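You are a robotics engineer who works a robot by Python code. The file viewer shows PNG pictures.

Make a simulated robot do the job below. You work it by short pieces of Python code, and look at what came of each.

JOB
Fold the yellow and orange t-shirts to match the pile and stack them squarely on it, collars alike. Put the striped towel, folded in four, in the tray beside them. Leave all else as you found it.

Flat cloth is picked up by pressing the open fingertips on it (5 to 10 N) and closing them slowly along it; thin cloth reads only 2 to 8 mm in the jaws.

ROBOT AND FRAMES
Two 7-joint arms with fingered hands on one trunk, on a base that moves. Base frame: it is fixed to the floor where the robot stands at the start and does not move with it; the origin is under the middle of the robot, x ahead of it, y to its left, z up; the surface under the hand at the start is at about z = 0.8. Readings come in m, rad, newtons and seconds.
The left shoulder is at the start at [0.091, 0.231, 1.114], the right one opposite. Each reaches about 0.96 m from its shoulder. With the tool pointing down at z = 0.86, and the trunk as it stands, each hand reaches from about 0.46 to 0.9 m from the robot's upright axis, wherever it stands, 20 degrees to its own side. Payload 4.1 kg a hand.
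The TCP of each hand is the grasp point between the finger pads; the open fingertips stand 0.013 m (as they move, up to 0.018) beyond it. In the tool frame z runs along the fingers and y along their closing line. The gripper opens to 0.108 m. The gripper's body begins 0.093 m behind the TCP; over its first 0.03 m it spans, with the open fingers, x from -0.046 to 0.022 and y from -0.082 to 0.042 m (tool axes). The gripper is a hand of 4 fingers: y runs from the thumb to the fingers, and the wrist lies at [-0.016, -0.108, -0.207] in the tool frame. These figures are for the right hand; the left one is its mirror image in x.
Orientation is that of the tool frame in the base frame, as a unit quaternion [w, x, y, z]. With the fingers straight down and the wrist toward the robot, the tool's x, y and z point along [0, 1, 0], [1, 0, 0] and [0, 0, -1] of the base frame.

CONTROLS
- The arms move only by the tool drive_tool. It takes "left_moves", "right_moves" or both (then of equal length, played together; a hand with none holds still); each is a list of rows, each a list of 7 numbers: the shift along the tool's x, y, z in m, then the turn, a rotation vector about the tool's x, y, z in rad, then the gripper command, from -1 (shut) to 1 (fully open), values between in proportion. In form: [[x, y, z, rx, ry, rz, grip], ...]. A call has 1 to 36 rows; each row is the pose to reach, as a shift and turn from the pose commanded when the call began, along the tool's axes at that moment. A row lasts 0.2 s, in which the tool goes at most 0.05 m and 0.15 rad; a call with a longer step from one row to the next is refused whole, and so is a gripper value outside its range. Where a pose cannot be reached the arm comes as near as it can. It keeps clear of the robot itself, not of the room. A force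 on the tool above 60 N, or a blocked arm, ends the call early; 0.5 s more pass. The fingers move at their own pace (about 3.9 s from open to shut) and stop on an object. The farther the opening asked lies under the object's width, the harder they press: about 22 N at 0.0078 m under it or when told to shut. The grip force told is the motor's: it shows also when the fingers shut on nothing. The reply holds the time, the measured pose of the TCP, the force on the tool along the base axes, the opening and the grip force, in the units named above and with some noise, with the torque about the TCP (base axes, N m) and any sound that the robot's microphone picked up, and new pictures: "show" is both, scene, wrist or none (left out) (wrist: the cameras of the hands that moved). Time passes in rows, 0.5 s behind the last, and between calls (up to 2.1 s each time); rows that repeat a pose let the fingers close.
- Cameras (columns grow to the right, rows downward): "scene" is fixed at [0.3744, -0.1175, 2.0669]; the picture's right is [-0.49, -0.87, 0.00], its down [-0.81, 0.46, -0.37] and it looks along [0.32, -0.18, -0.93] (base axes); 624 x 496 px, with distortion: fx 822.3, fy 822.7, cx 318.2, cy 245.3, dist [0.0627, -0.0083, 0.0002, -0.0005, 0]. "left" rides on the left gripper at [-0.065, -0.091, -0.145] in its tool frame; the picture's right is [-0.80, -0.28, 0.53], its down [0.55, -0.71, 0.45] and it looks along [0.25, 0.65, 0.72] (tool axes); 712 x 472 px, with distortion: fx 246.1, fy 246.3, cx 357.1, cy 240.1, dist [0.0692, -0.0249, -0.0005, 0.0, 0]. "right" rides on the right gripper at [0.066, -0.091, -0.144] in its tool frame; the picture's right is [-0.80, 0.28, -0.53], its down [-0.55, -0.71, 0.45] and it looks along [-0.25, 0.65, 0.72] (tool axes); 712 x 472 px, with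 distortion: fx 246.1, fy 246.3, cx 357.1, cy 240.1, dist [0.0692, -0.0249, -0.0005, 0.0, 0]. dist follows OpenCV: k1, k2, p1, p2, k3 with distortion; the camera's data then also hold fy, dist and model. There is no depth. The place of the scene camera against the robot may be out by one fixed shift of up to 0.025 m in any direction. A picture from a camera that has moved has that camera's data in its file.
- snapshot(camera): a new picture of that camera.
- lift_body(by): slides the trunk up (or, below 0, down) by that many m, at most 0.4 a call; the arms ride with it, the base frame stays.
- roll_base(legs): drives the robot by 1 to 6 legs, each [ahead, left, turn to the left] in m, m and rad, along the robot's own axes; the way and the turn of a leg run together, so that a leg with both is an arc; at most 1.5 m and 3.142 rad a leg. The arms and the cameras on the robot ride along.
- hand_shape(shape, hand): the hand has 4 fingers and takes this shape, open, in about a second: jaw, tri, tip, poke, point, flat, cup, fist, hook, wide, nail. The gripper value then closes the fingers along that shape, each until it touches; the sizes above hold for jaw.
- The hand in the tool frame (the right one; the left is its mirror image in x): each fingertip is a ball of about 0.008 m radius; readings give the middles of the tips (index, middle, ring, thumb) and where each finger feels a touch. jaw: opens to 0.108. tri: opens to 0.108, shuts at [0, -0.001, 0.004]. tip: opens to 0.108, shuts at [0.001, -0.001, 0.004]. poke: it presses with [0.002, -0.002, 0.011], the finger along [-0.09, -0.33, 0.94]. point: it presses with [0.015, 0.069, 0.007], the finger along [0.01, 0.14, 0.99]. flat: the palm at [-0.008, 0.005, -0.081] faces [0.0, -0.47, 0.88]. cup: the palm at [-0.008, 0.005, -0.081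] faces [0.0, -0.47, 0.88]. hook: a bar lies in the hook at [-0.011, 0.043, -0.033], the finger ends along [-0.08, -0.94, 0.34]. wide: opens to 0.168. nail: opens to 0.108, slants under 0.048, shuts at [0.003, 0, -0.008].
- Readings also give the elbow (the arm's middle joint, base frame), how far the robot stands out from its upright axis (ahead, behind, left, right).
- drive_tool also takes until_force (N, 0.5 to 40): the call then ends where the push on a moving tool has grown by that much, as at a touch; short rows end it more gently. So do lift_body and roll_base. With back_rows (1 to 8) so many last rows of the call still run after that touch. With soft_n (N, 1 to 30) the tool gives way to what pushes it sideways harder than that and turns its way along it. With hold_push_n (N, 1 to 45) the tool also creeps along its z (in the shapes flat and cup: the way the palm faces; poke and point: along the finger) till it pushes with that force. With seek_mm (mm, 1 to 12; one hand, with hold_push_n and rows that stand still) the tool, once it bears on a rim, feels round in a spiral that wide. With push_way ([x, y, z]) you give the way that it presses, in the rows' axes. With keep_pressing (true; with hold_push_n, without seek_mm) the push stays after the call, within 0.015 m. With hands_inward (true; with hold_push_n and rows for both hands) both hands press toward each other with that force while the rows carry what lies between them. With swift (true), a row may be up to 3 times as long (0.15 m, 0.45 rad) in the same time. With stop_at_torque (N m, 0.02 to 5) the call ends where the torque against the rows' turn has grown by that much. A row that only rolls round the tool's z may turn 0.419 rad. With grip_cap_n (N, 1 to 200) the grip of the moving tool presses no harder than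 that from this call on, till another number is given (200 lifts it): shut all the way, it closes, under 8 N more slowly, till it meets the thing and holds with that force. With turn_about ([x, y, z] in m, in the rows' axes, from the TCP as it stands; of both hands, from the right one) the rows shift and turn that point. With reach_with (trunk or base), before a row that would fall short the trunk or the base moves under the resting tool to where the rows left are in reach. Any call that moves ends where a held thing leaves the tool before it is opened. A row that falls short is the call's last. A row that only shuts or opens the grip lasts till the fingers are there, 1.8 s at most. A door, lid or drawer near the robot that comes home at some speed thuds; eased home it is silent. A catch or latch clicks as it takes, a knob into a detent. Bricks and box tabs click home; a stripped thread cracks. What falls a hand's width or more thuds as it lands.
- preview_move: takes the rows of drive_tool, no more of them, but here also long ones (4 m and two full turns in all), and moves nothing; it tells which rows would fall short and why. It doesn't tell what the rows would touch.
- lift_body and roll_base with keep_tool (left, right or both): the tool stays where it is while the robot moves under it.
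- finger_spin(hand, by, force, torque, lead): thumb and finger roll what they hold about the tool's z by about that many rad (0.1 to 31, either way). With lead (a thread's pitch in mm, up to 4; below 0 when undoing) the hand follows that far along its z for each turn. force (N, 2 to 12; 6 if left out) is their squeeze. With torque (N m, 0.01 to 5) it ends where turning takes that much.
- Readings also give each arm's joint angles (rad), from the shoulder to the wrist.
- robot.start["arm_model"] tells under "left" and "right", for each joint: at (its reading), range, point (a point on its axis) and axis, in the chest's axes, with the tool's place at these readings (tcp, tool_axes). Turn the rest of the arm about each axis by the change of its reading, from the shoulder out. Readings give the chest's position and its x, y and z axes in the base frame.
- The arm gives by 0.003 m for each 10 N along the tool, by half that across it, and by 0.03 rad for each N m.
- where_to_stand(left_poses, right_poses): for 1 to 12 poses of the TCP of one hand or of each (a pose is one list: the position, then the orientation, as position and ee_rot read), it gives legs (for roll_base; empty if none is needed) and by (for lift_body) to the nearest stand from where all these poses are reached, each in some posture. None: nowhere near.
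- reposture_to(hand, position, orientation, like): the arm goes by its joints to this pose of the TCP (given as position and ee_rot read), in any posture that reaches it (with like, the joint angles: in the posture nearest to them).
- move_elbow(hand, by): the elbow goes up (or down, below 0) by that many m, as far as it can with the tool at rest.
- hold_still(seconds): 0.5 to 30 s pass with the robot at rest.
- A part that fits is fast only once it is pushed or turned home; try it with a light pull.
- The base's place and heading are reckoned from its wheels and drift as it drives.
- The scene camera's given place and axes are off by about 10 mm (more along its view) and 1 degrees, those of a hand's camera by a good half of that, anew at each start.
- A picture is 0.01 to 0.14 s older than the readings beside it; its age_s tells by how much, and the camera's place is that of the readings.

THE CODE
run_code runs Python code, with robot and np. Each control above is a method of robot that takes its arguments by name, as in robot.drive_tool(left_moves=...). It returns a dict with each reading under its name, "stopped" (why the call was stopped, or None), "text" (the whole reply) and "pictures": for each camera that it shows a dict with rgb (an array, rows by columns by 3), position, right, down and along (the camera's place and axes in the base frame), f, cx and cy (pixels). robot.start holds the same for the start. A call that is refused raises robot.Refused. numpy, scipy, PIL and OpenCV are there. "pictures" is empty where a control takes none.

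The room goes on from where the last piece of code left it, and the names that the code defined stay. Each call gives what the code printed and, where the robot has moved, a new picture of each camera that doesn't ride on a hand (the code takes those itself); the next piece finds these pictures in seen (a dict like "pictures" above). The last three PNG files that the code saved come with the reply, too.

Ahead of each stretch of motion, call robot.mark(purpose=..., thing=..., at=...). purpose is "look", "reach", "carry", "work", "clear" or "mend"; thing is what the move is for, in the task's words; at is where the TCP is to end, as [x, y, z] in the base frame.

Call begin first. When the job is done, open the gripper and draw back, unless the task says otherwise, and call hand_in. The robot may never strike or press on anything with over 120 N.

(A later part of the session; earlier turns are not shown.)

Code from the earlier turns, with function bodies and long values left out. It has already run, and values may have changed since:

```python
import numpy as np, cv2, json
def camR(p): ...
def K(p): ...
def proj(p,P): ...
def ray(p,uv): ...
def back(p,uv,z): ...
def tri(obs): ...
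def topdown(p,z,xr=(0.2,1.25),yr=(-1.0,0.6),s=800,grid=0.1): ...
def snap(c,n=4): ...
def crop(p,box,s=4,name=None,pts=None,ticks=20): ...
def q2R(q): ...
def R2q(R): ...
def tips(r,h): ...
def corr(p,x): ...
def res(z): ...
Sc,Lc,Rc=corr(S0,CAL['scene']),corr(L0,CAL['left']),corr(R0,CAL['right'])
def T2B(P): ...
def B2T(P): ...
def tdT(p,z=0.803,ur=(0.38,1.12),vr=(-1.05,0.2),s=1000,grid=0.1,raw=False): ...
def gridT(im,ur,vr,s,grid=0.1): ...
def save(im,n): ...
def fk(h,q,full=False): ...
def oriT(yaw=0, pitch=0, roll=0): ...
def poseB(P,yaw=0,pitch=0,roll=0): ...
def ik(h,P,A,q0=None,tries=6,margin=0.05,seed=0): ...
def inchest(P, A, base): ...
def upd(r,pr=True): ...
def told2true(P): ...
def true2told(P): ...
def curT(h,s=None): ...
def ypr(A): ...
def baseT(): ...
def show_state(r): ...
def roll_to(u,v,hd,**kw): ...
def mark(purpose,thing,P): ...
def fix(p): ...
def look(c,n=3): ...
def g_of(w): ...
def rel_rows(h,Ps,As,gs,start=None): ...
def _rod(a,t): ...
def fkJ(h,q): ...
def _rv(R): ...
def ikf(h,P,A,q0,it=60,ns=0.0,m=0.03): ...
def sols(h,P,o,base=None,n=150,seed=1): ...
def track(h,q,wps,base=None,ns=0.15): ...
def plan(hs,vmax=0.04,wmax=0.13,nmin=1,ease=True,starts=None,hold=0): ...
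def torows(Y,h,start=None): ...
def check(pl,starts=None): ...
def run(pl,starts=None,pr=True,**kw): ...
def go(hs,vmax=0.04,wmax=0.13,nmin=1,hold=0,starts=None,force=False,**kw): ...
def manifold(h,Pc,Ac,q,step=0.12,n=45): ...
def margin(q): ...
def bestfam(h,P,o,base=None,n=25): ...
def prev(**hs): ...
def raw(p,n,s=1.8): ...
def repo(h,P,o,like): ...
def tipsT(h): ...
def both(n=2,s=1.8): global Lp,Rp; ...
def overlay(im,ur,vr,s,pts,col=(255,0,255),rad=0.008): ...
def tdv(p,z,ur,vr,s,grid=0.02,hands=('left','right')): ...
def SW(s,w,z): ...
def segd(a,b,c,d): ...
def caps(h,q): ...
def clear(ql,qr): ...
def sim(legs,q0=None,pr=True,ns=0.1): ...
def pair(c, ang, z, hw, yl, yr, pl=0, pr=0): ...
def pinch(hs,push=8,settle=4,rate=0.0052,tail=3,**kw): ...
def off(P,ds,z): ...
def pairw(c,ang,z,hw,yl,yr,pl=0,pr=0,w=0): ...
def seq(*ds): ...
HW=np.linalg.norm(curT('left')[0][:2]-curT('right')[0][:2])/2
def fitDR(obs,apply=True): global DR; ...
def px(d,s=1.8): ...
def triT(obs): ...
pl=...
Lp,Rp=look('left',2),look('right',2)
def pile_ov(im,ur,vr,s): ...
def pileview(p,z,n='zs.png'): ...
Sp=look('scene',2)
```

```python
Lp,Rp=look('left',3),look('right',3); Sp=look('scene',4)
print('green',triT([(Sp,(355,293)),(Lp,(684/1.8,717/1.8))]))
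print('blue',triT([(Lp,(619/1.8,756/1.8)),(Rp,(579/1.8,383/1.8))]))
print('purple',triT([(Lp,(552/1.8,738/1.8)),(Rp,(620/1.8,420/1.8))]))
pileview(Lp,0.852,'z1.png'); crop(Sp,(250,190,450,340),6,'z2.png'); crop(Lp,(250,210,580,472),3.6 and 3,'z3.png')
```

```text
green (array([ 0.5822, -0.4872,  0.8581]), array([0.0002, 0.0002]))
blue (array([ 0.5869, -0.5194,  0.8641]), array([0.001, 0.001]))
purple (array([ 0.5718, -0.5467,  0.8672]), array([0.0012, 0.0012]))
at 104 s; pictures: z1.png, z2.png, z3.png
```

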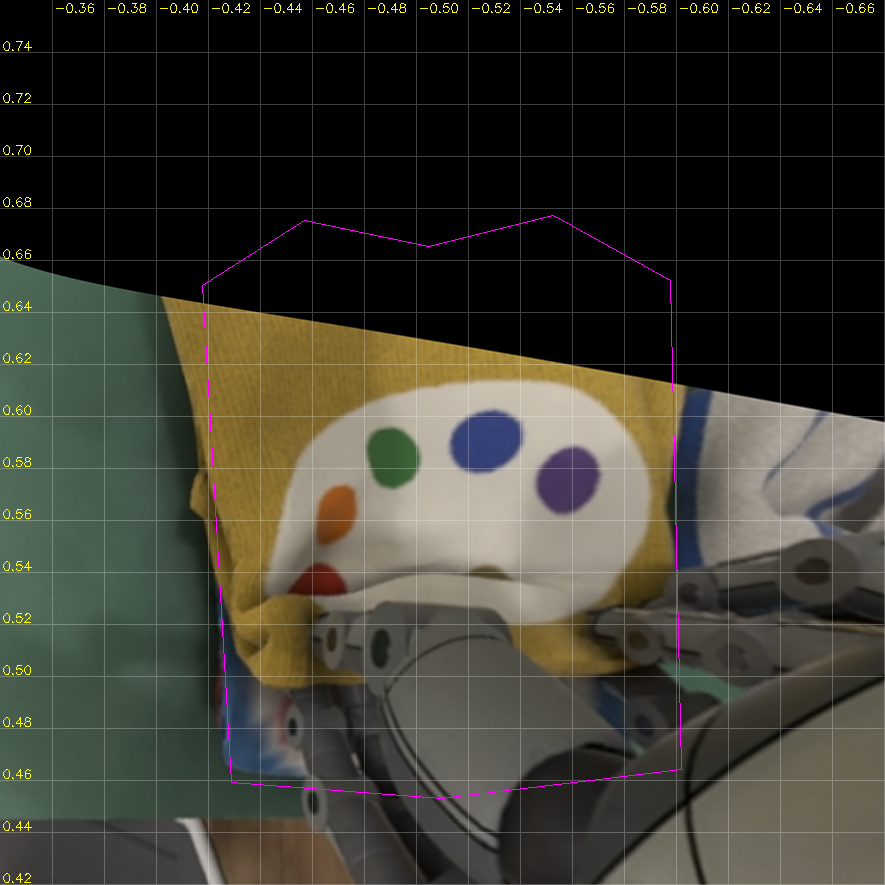

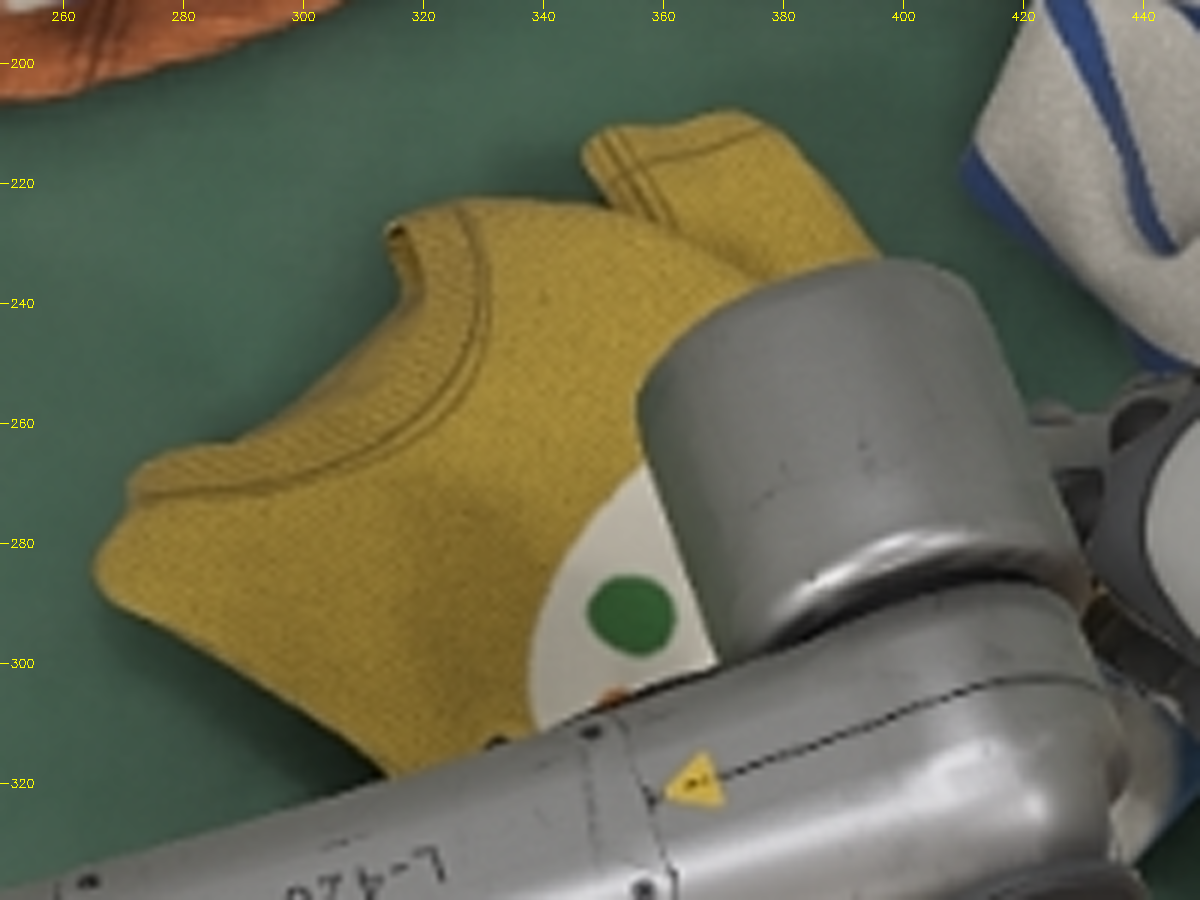

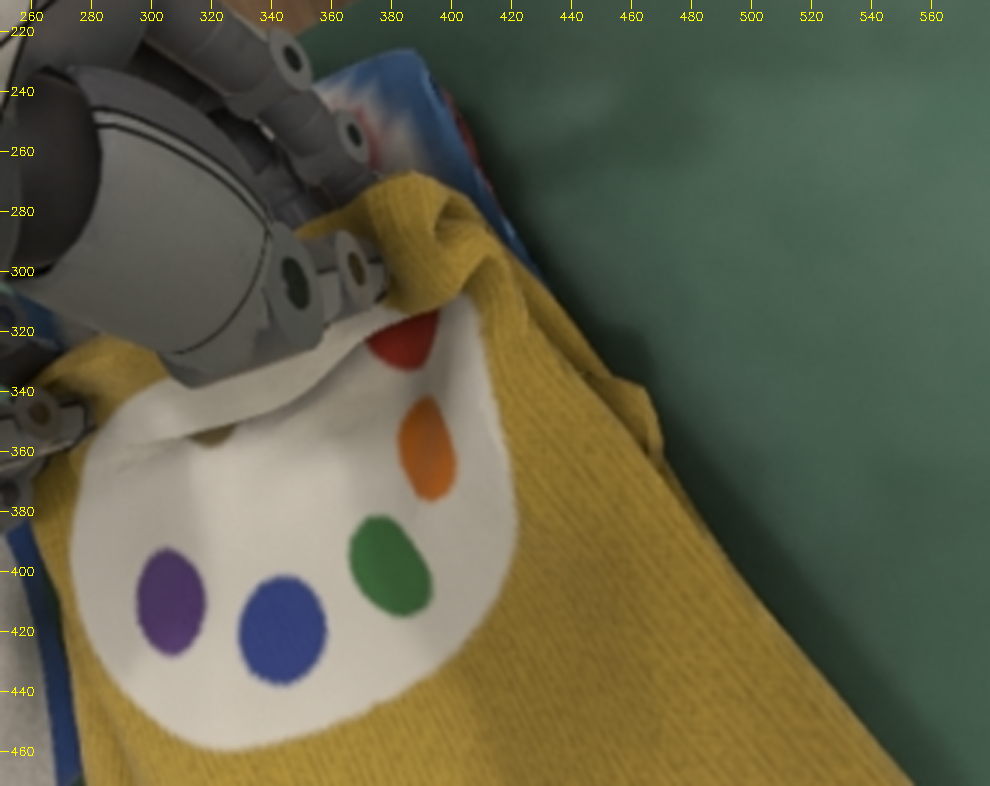

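```python
r=go(seq(pairw((0.487,-0.515),1.0,0.871,HW,-175,0,-25,22)),vmax=0.01)
mark('clear','yellow t-shirt',[0.47,-0.515,0.95])
pl=plan(seq(pairw((0.476,-0.515),1,0.876,HW,-175,0,-14,10,0.02),pairw((0.462,-0.515),1,0.877,HW,-175,0,-5,0,0.036),pairw((0.437,-0.515),1,0.877,HW,-175,0,0,-3,0.04),pairw((0.445,-0.515),1,0.92,HW+0.01,-172,0,0,0,0.04),pairw((0.49,-0.51),1,0.98,HW+0.04,-150,20,0,0,0.04)),vmax=0.025)
assert check(pl); r=run(pl)
both(3); Sp=look('scene',3); pileview(Sp,0.845)
```

```text
preview 3 rows: ['every row is in reach']
t 105.0 stopped: None | base [  0.022  -0.268 -25.227   1.198]
 left  P [ 0.4863 -0.4619  0.8713] ypr [-173.8  -25.2   -0. ] F [ 0.4 -0.9 -0.2] w 0.004 gf 21.7 q [ 1.18  0.58 -1.23  2.04  1.46 -1.51 -0.96] elb [ 0.57 -0.14  1.11]
 right P [ 0.4883 -0.5689  0.8706] ypr [ 0.8 22.   0.2] F [-0.2  0.6  1.2] w 0.0 gf 21.6 q [ 0.52  0.79 -1.1   2.26 -0.08 -1.1   1.12] elb [ 0.06 -0.81  0.96]
  > left joints allow a turn about the tool's z of: [1.222, -2.793]
  > right joints allow a turn about the tool's z of: [1.222, -2.967]
preview 14 rows: ['every row is in reach']
t 108.4 stopped: None | base [  0.022  -0.268 -25.227   1.198]
 left  P [ 0.4883 -0.416   0.98  ] ypr [-149.2   -0.     0. ] F [-0.4  1.  -0.5] w 0.0399 gf 0.0 q [ 1.11  0.86 -0.89  2.09  1.92 -1.36 -0.78] elb [ 0.57 -0.03  1.14]
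 right P [ 0.4919 -0.6026  0.9813] ypr [20.8 -0.4 -0.1] F [-0.6  0.   1.7] w 0.0403 gf 0.1 q [ 0.96  0.97 -0.92  2.28  1.02 -1.23  0.65] elb [ 0.13 -0.87  1.12]
  > left joints allow a turn about the tool's z of: [2.793, -1.396]
  > right joints allow a turn about the tool's z of: [2.094, -3.665]
at 108 s; pictures: scene, zl.png, zr.png, zs.png
```

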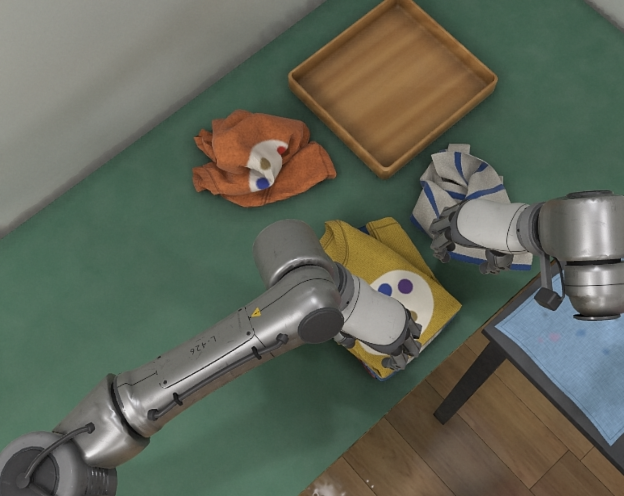

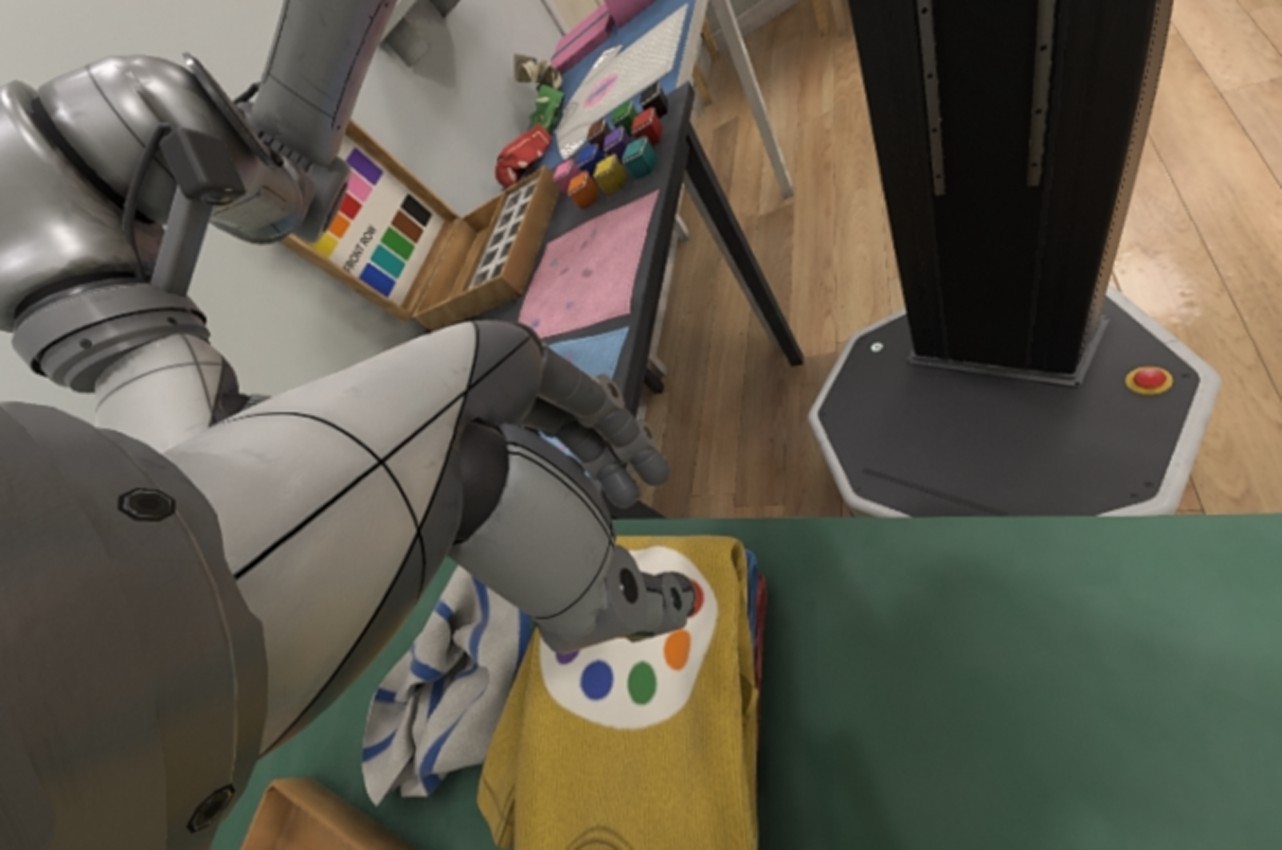

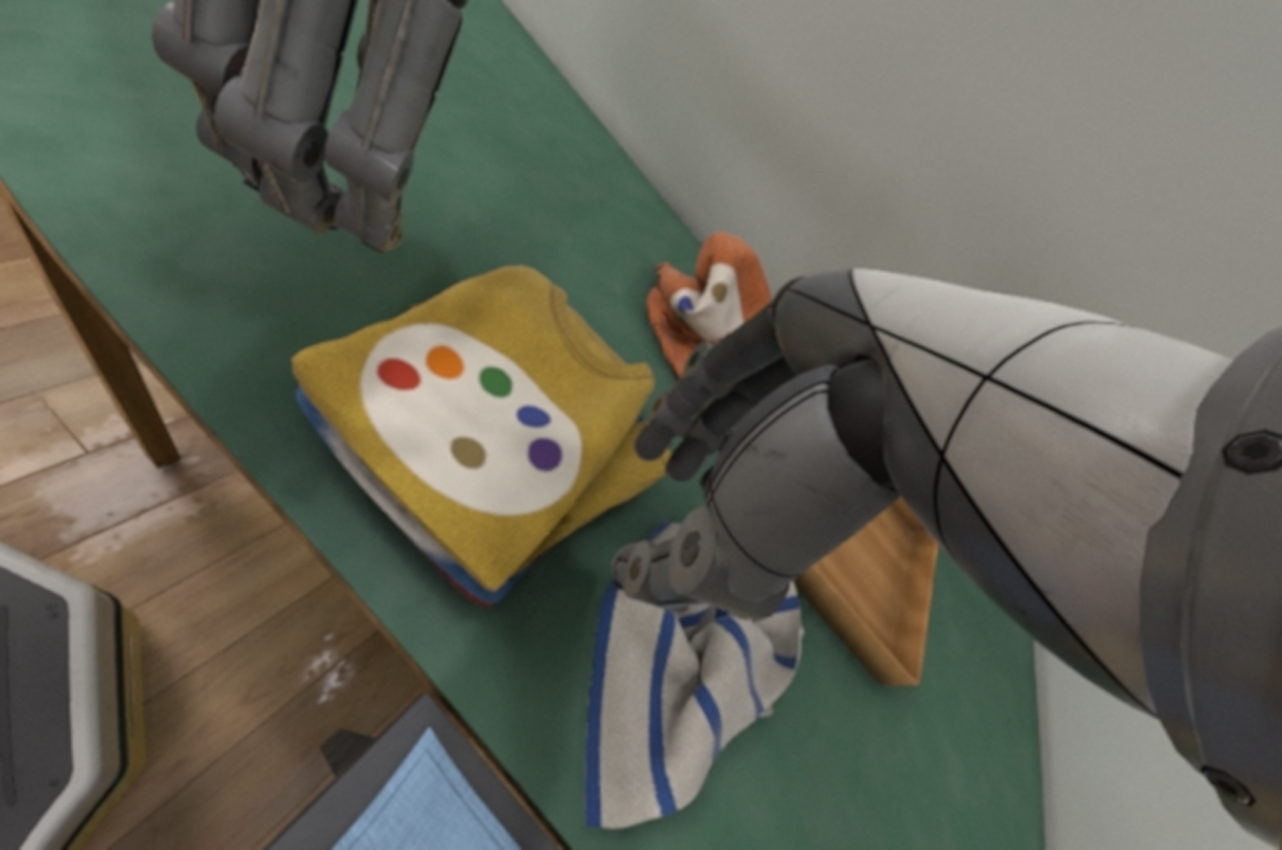

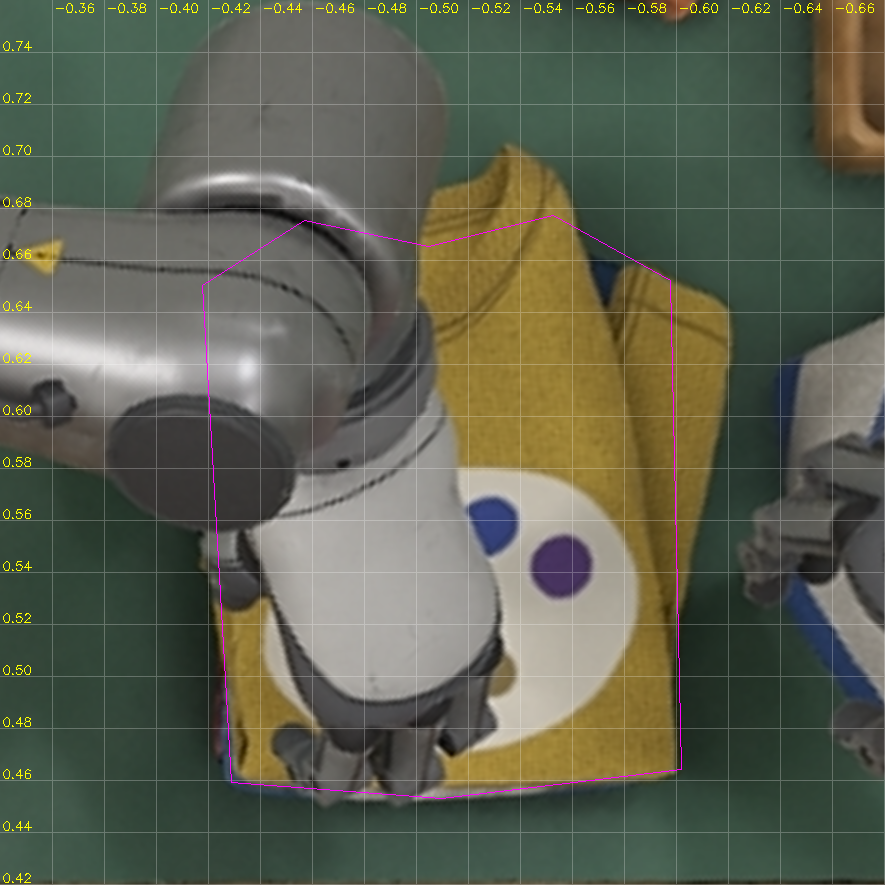

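```python
ur,vr=(0.42,0.76),(-0.68,-0.34)
a=pile_ov(tdT(Rp,0.847,ur,vr,2000,0.02),ur,vr,2000); b=pile_ov(tdT(Lp,0.847,ur,vr,2000,0.02),ur,vr,2000)
save(np.hstack([a,b]),'z1.png')
crop(Rp,(150,130,400,350),5,'z2.png')
print('blue',triT([(Lp,(597/1.8,680/1.8)),(Rp,(533/1.8,416/1.8)),(Sp,(384.5,290))]))
print('green',triT([(Lp,(642/1.8,683/1.8)),(Rp,(495/1.8,382/1.8))]))
print('orange',triT([(Lp,(677/1.8,650/1.8)),(Rp,(445/1.8,361/1.8))]))
print('purple',triT([(Sp,(405,286)),(Rp,(545/1.8,454/1.8))]))
print('tip r',triT([(Sp,(328,220)),(Rp,(646/1.8,364/1.8))]))
```

```text
blue (array([ 0.5547, -0.5219,  0.8633]), array([0.0013, 0.0008, 0.0007]))
green (array([ 0.5505, -0.4874,  0.8616]), array([0.0008, 0.0008]))
orange (array([ 0.529 , -0.4624,  0.8667]), array([0.0006, 0.0006]))
purple (array([ 0.538 , -0.5486,  0.8705]), array([0.0007, 0.0007]))
tip r (array([ 0.6992, -0.5359,  0.8524]), array([0.0029, 0.0029]))
at 108 s; pictures: z1.png, z2.png
```

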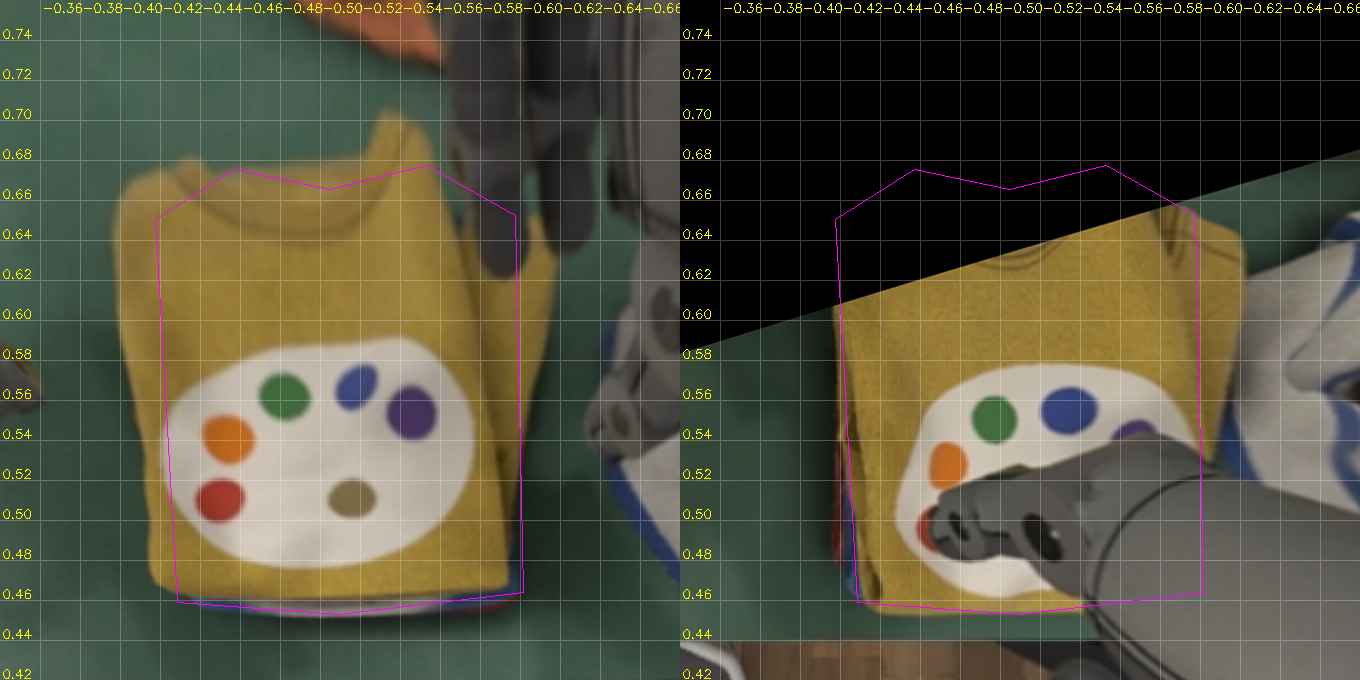

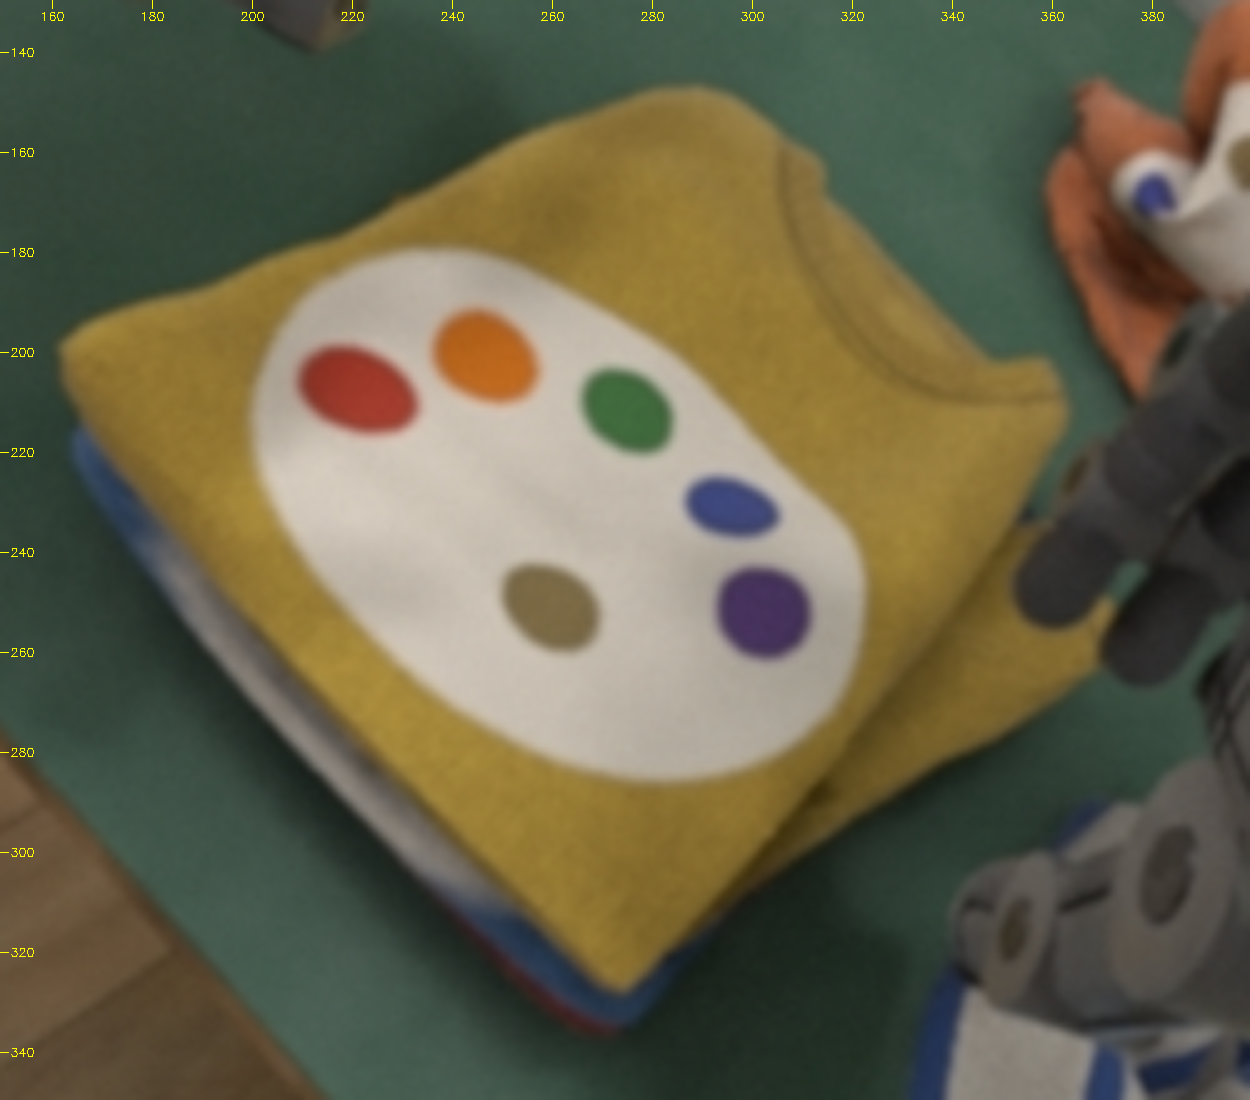

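```python
mark('work','yellow t-shirt',[0.61,-0.51,0.835])
pl=plan({'left':[([0.57,-0.35,0.96],(-70,0,0),0.044),([0.612,-0.362,0.885],(0,0,0),0.044),([0.615,-0.372,0.836],(12,0,0),0.044)],
         'right':[([0.56,-0.635,0.95],(5,0,0),0.044),([0.597,-0.648,0.89],(-7,0,0),0.044),([0.60,-0.645,0.838],(-9,0,0),0.044)]},vmax=0.04,wmax=0.14)
assert check(pl); r=run(pl)
both(3); Sp=look('scene',3); pileview(Sp,0.84)
```

```text
preview 23 rows: ['every row is in reach']
t 114.2 stopped: None | base [  0.022  -0.268 -25.227   1.198]
 left  P [ 0.6156 -0.372   0.8363] ypr [12.   0.1  0.1] F [-1.   0.8 -0.4] w 0.0432 gf 0.0 q [ 0.72  0.62 -1.06  2.06  0.3  -1.97  1.84] elb [ 0.5  -0.04  0.97]
 right P [ 0.6003 -0.6446  0.8373] ypr [-8.9 -0.1 -0.2] F [-1.   0.8  2.2] w 0.0442 gf 0.1 q [ 0.87  0.68 -1.07  1.8   0.54 -1.2   1.  ] elb [ 0.18 -0.8   1.02]
  > left joints allow a turn about the tool's z of: [5.061, -0.873]
  > right joints allow a turn about the tool's z of: [1.047, -2.618]
at 114 s; pictures: scene, zl.png, zr.png, zs.png
```

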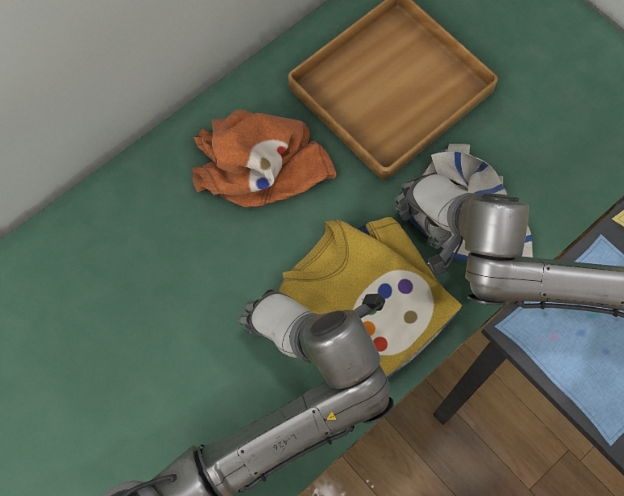

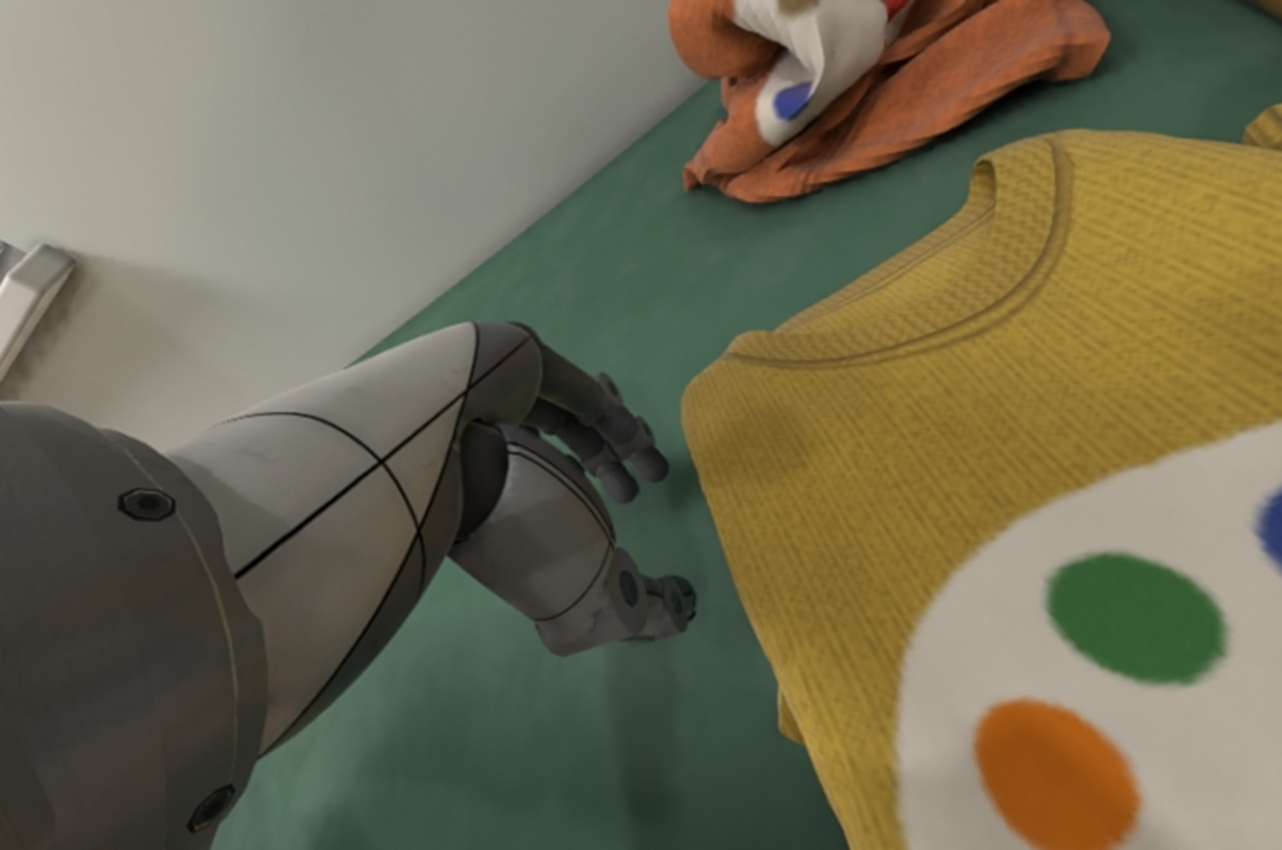

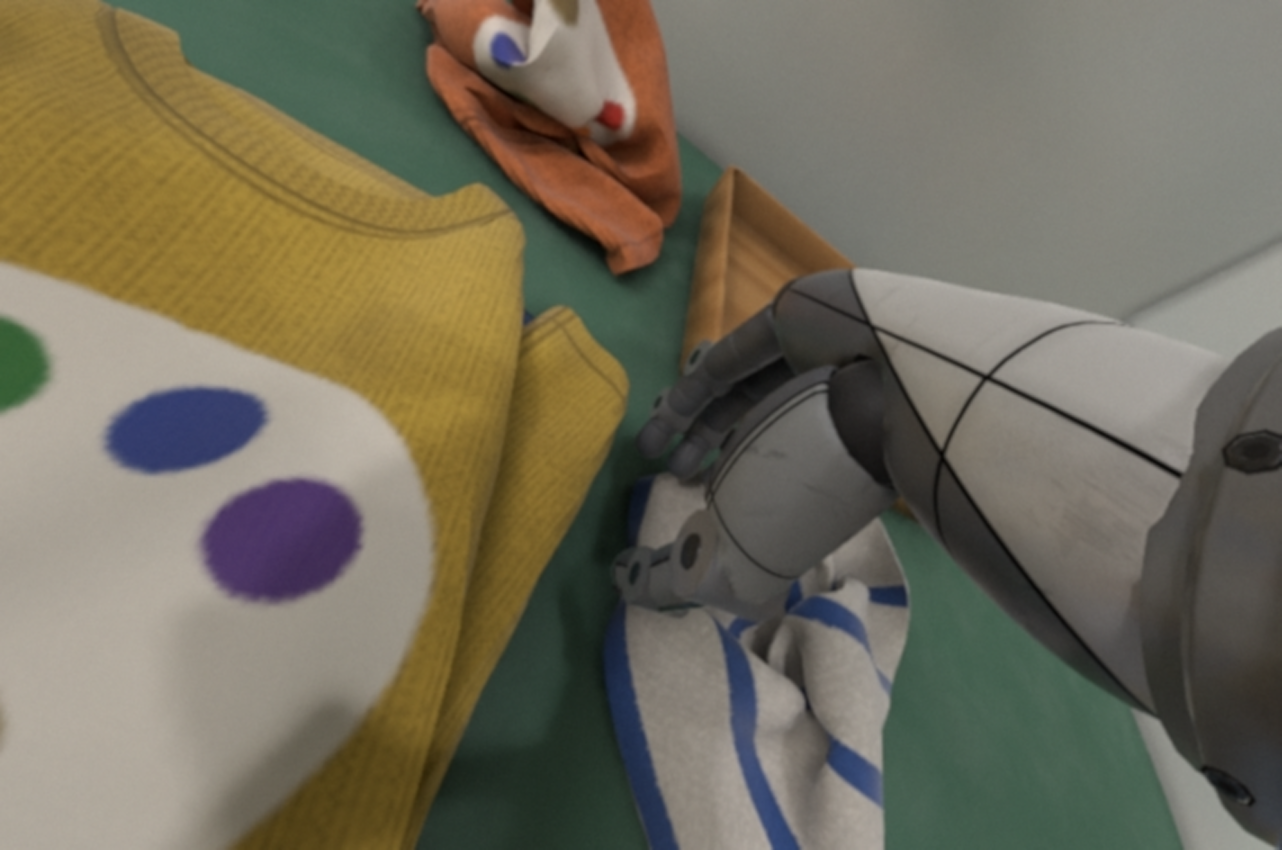

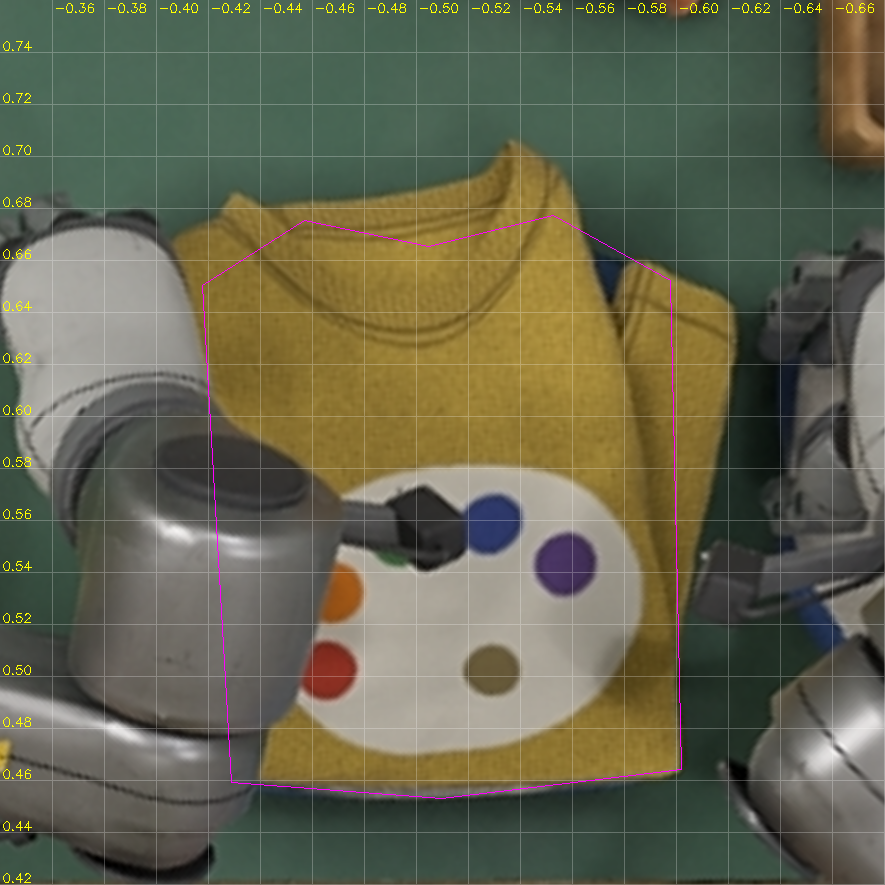

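```python
pl=plan({'left':[([0.615,-0.405,0.836],(12,0,0),0.044)],'right':[([0.60,-0.616,0.837],(-9,0,0),0.044)]},vmax=0.006)
assert check(pl); r=run(pl)
mark('clear','yellow t-shirt',[0.66,-0.38,0.93])
r=go({'left':[([0.615,-0.388,0.845],(12,0,0),0.044),([0.66,-0.365,0.93],(-5,0,0),0.044)],'right':[([0.60,-0.632,0.846],(-9,0,0),0.044),([0.63,-0.66,0.95],(0,0,0),0.044)]},vmax=0.03)
both(3); Sp=look('scene',3); pileview(Sp,0.84)
```

```text
preview 7 rows: ['every row is in reach']
t 116.7 stopped: None | base [  0.022  -0.268 -25.227   1.199]
 left  P [ 0.6156 -0.4047  0.836 ] ypr [12.   0.1 -0.1] F [ 0.8  1.  -0.5] w 0.0432 gf 0.1 q [ 0.76  0.55 -1.08  1.99  0.31 -1.97  1.86] elb [ 0.5  -0.08  0.98]
 right P [ 0.6003 -0.616   0.8372] ypr [-8.9  0.2  0.3] F [ 0.5 -2.   2.3] w 0.0442 gf 0.0 q [ 0.86  0.63 -1.08  1.82  0.5  -1.24  1.04] elb [ 0.19 -0.79  1.01]
  > left_touch: [[-0.0152, 0.0278, 0.0029], -, -, -]
  > left joints allow a turn about the tool's z of: [5.061, -0.873]
  > right joints allow a turn about the tool's z of: [0.524, -3.665]
preview 5 rows: ['every row is in reach']
t 118.1 stopped: None | base [  0.022  -0.268 -25.227   1.198]
 left  P [ 0.6597 -0.3645  0.9298] ypr [-5.  -0.2  0.2] F [-0.5  0.8  0.4] w 0.0436 gf 0.0 q [ 0.83  0.79 -0.92  2.15  0.52 -1.83  1.54] elb [ 0.54 -0.01  1.04]
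 right P [ 0.6298 -0.6601  0.9507] ypr [-0.2  0.1 -0.3] F [-0.6 -0.8  1.9] w 0.0442 gf 0.0 q [ 1.06  0.75 -0.99  1.81  0.84 -1.23  0.78] elb [ 0.21 -0.82  1.1 ]
  > left joints allow a turn about the tool's z of: [4.538, -1.222]
  > right joints allow a turn about the tool's z of: [2.793, -2.094]
at 118 s; pictures: scene, zl.png, zr.png, zs.png
```

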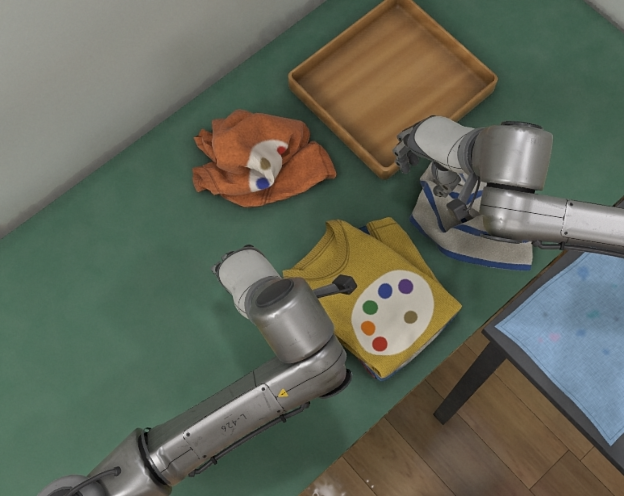

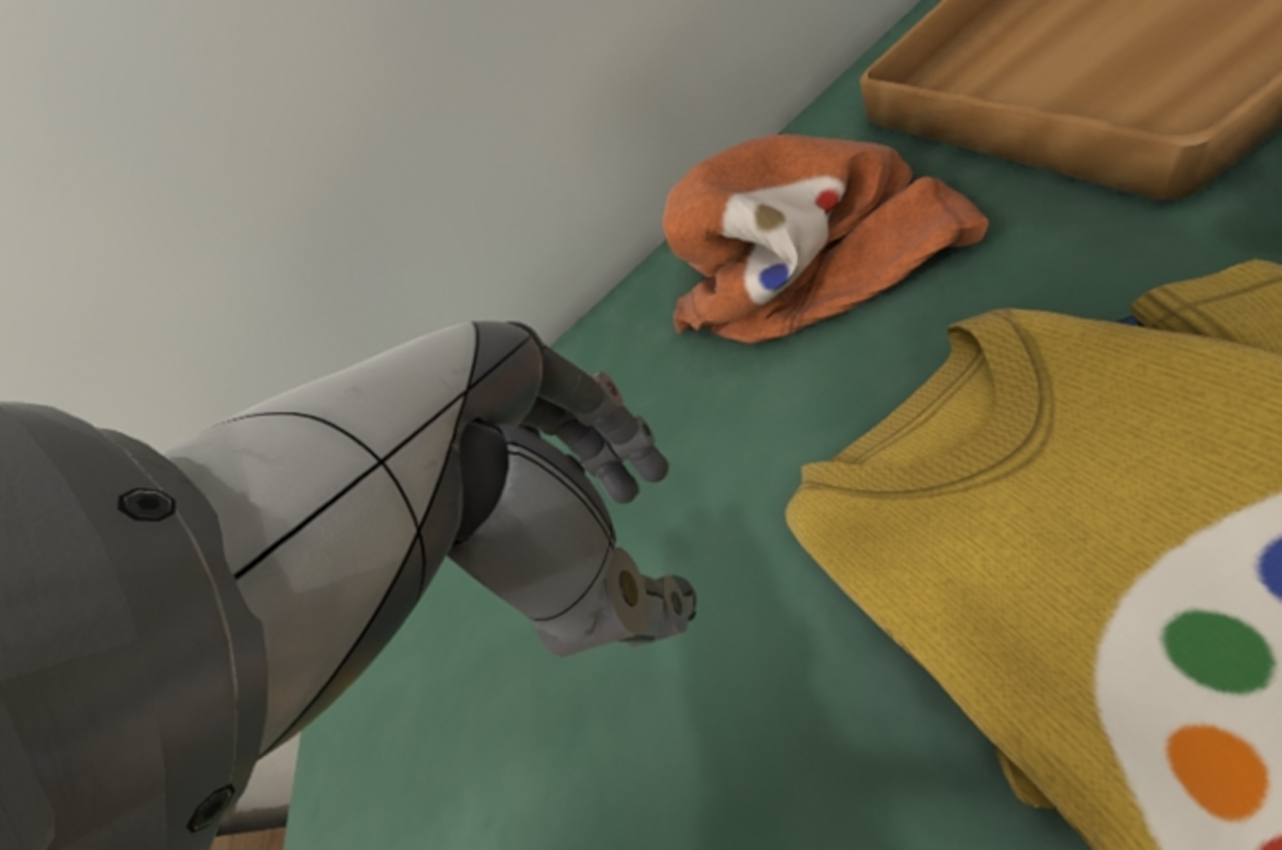

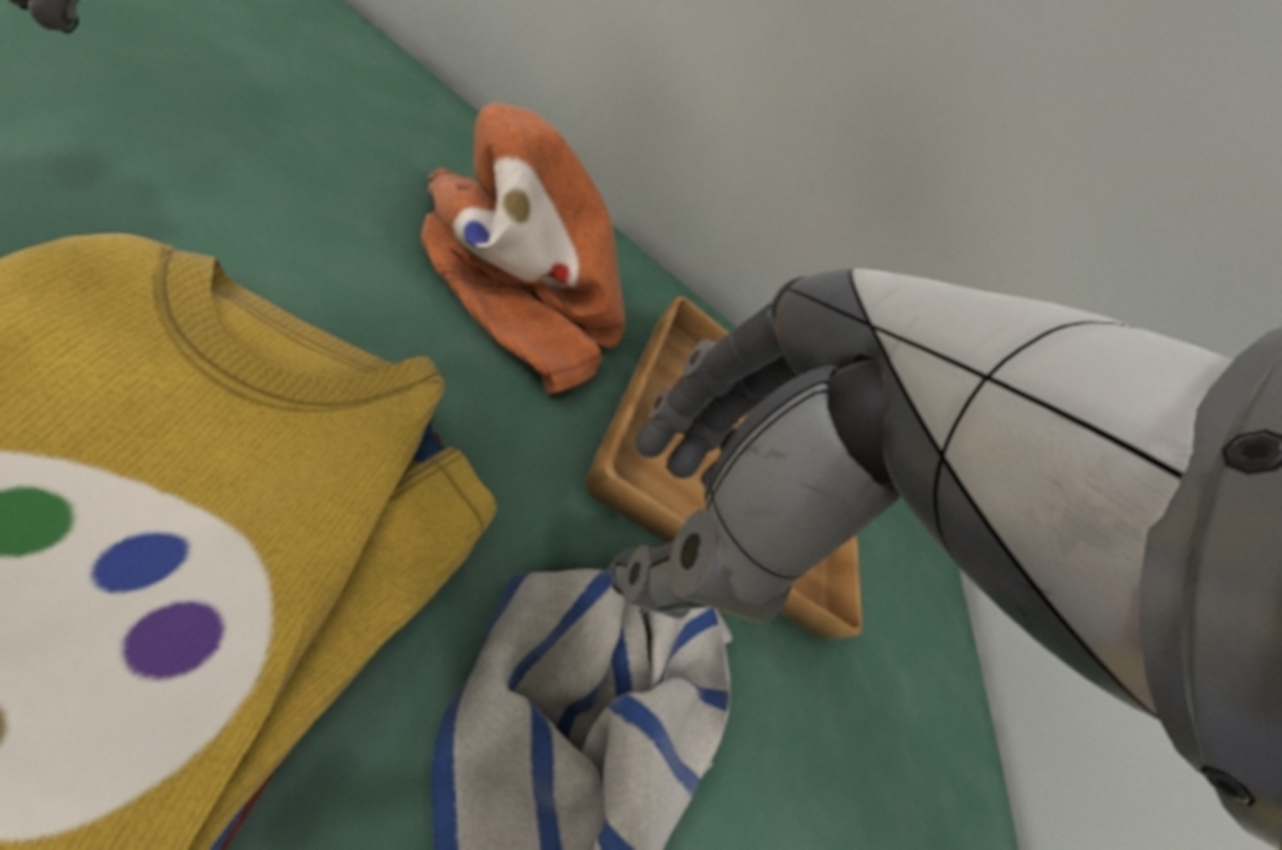

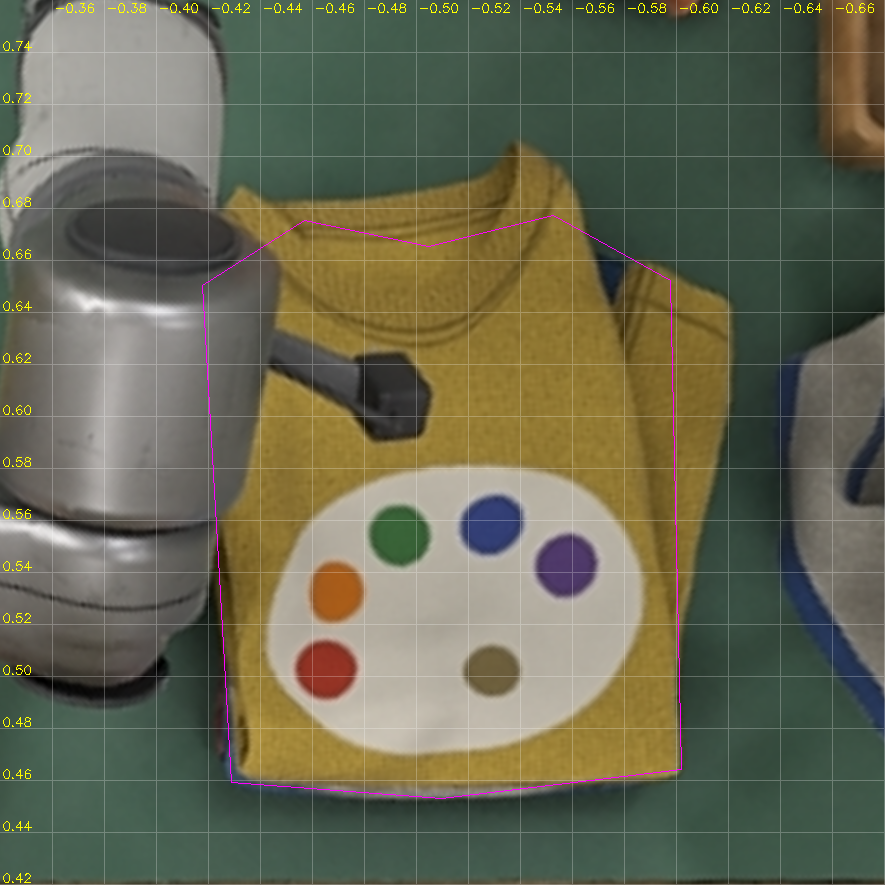

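```python
print('blue right collar tip',triT([(Sc,(347,229)),(Lc,(573,120)),(Rc,(313.5,128))]))
print('blue right shoulder',triT([(Sc,(373,223)),(Lc,(614,100)),(Rc,(331,145))]))
print('blue left shoulder',triT([(Sc,(292,293)),(Lc,(515,190)),(Rc,(237,88))]))
print('hem corner',triT([(Sp,(395.5,217)),(Rp,(496/1.8,506/1.8))]))
print('flap inner end',triT([(Sp,(368,222.5)),(Rp,(453/1.8,447/1.8)),(Lp,(1135/1.8,302/1.8))]))
print('left collar tip',triT([(Lp,(803/1.8,465/1.8)),(Rp,(215/1.8,258/1.8)),(Sp,(283,271))]))
print('right collar tip',triT([(Lp,(948/1.8,326/1.8)),(Sp,(327,221))]))
print('neck front low',triT([(Lp,(1010/1.8,470/1.8)),(Rp,(235/1.8,385/1.8))]))
crop(Rp,(150,180,330,420),5,'z1.png'); crop(Lp,(420,120,712,460),3,'z2.png')
```

```text
blue right collar tip (array([ 0.676 , -0.5552,  0.8292]), array([0.0026, 0.0008, 0.0019]))
blue right shoulder (array([ 0.6541, -0.5953,  0.832 ]), array([0.0011, 0.0012, 0.0007]))
blue left shoulder (array([ 0.6516, -0.4192,  0.8326]), array([0.0014, 0.0005, 0.001 ]))
hem corner (array([ 0.6285, -0.6139,  0.877 ]), array([0.0011, 0.0011]))
flap inner end (array([ 0.6587, -0.5808,  0.85  ]), array([0.0039, 0.0012, 0.0029]))
left collar tip (array([ 0.6886, -0.4314,  0.8423]), array([0.0023, 0.0011, 0.0023]))
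right collar tip (array([ 0.7034, -0.5345,  0.8485]), array([0.0034, 0.0034]))
neck front low (array([ 0.6292, -0.4918,  0.8552]), array([0.0007, 0.0007]))
at 118 s; pictures: z1.png, z2.png
```

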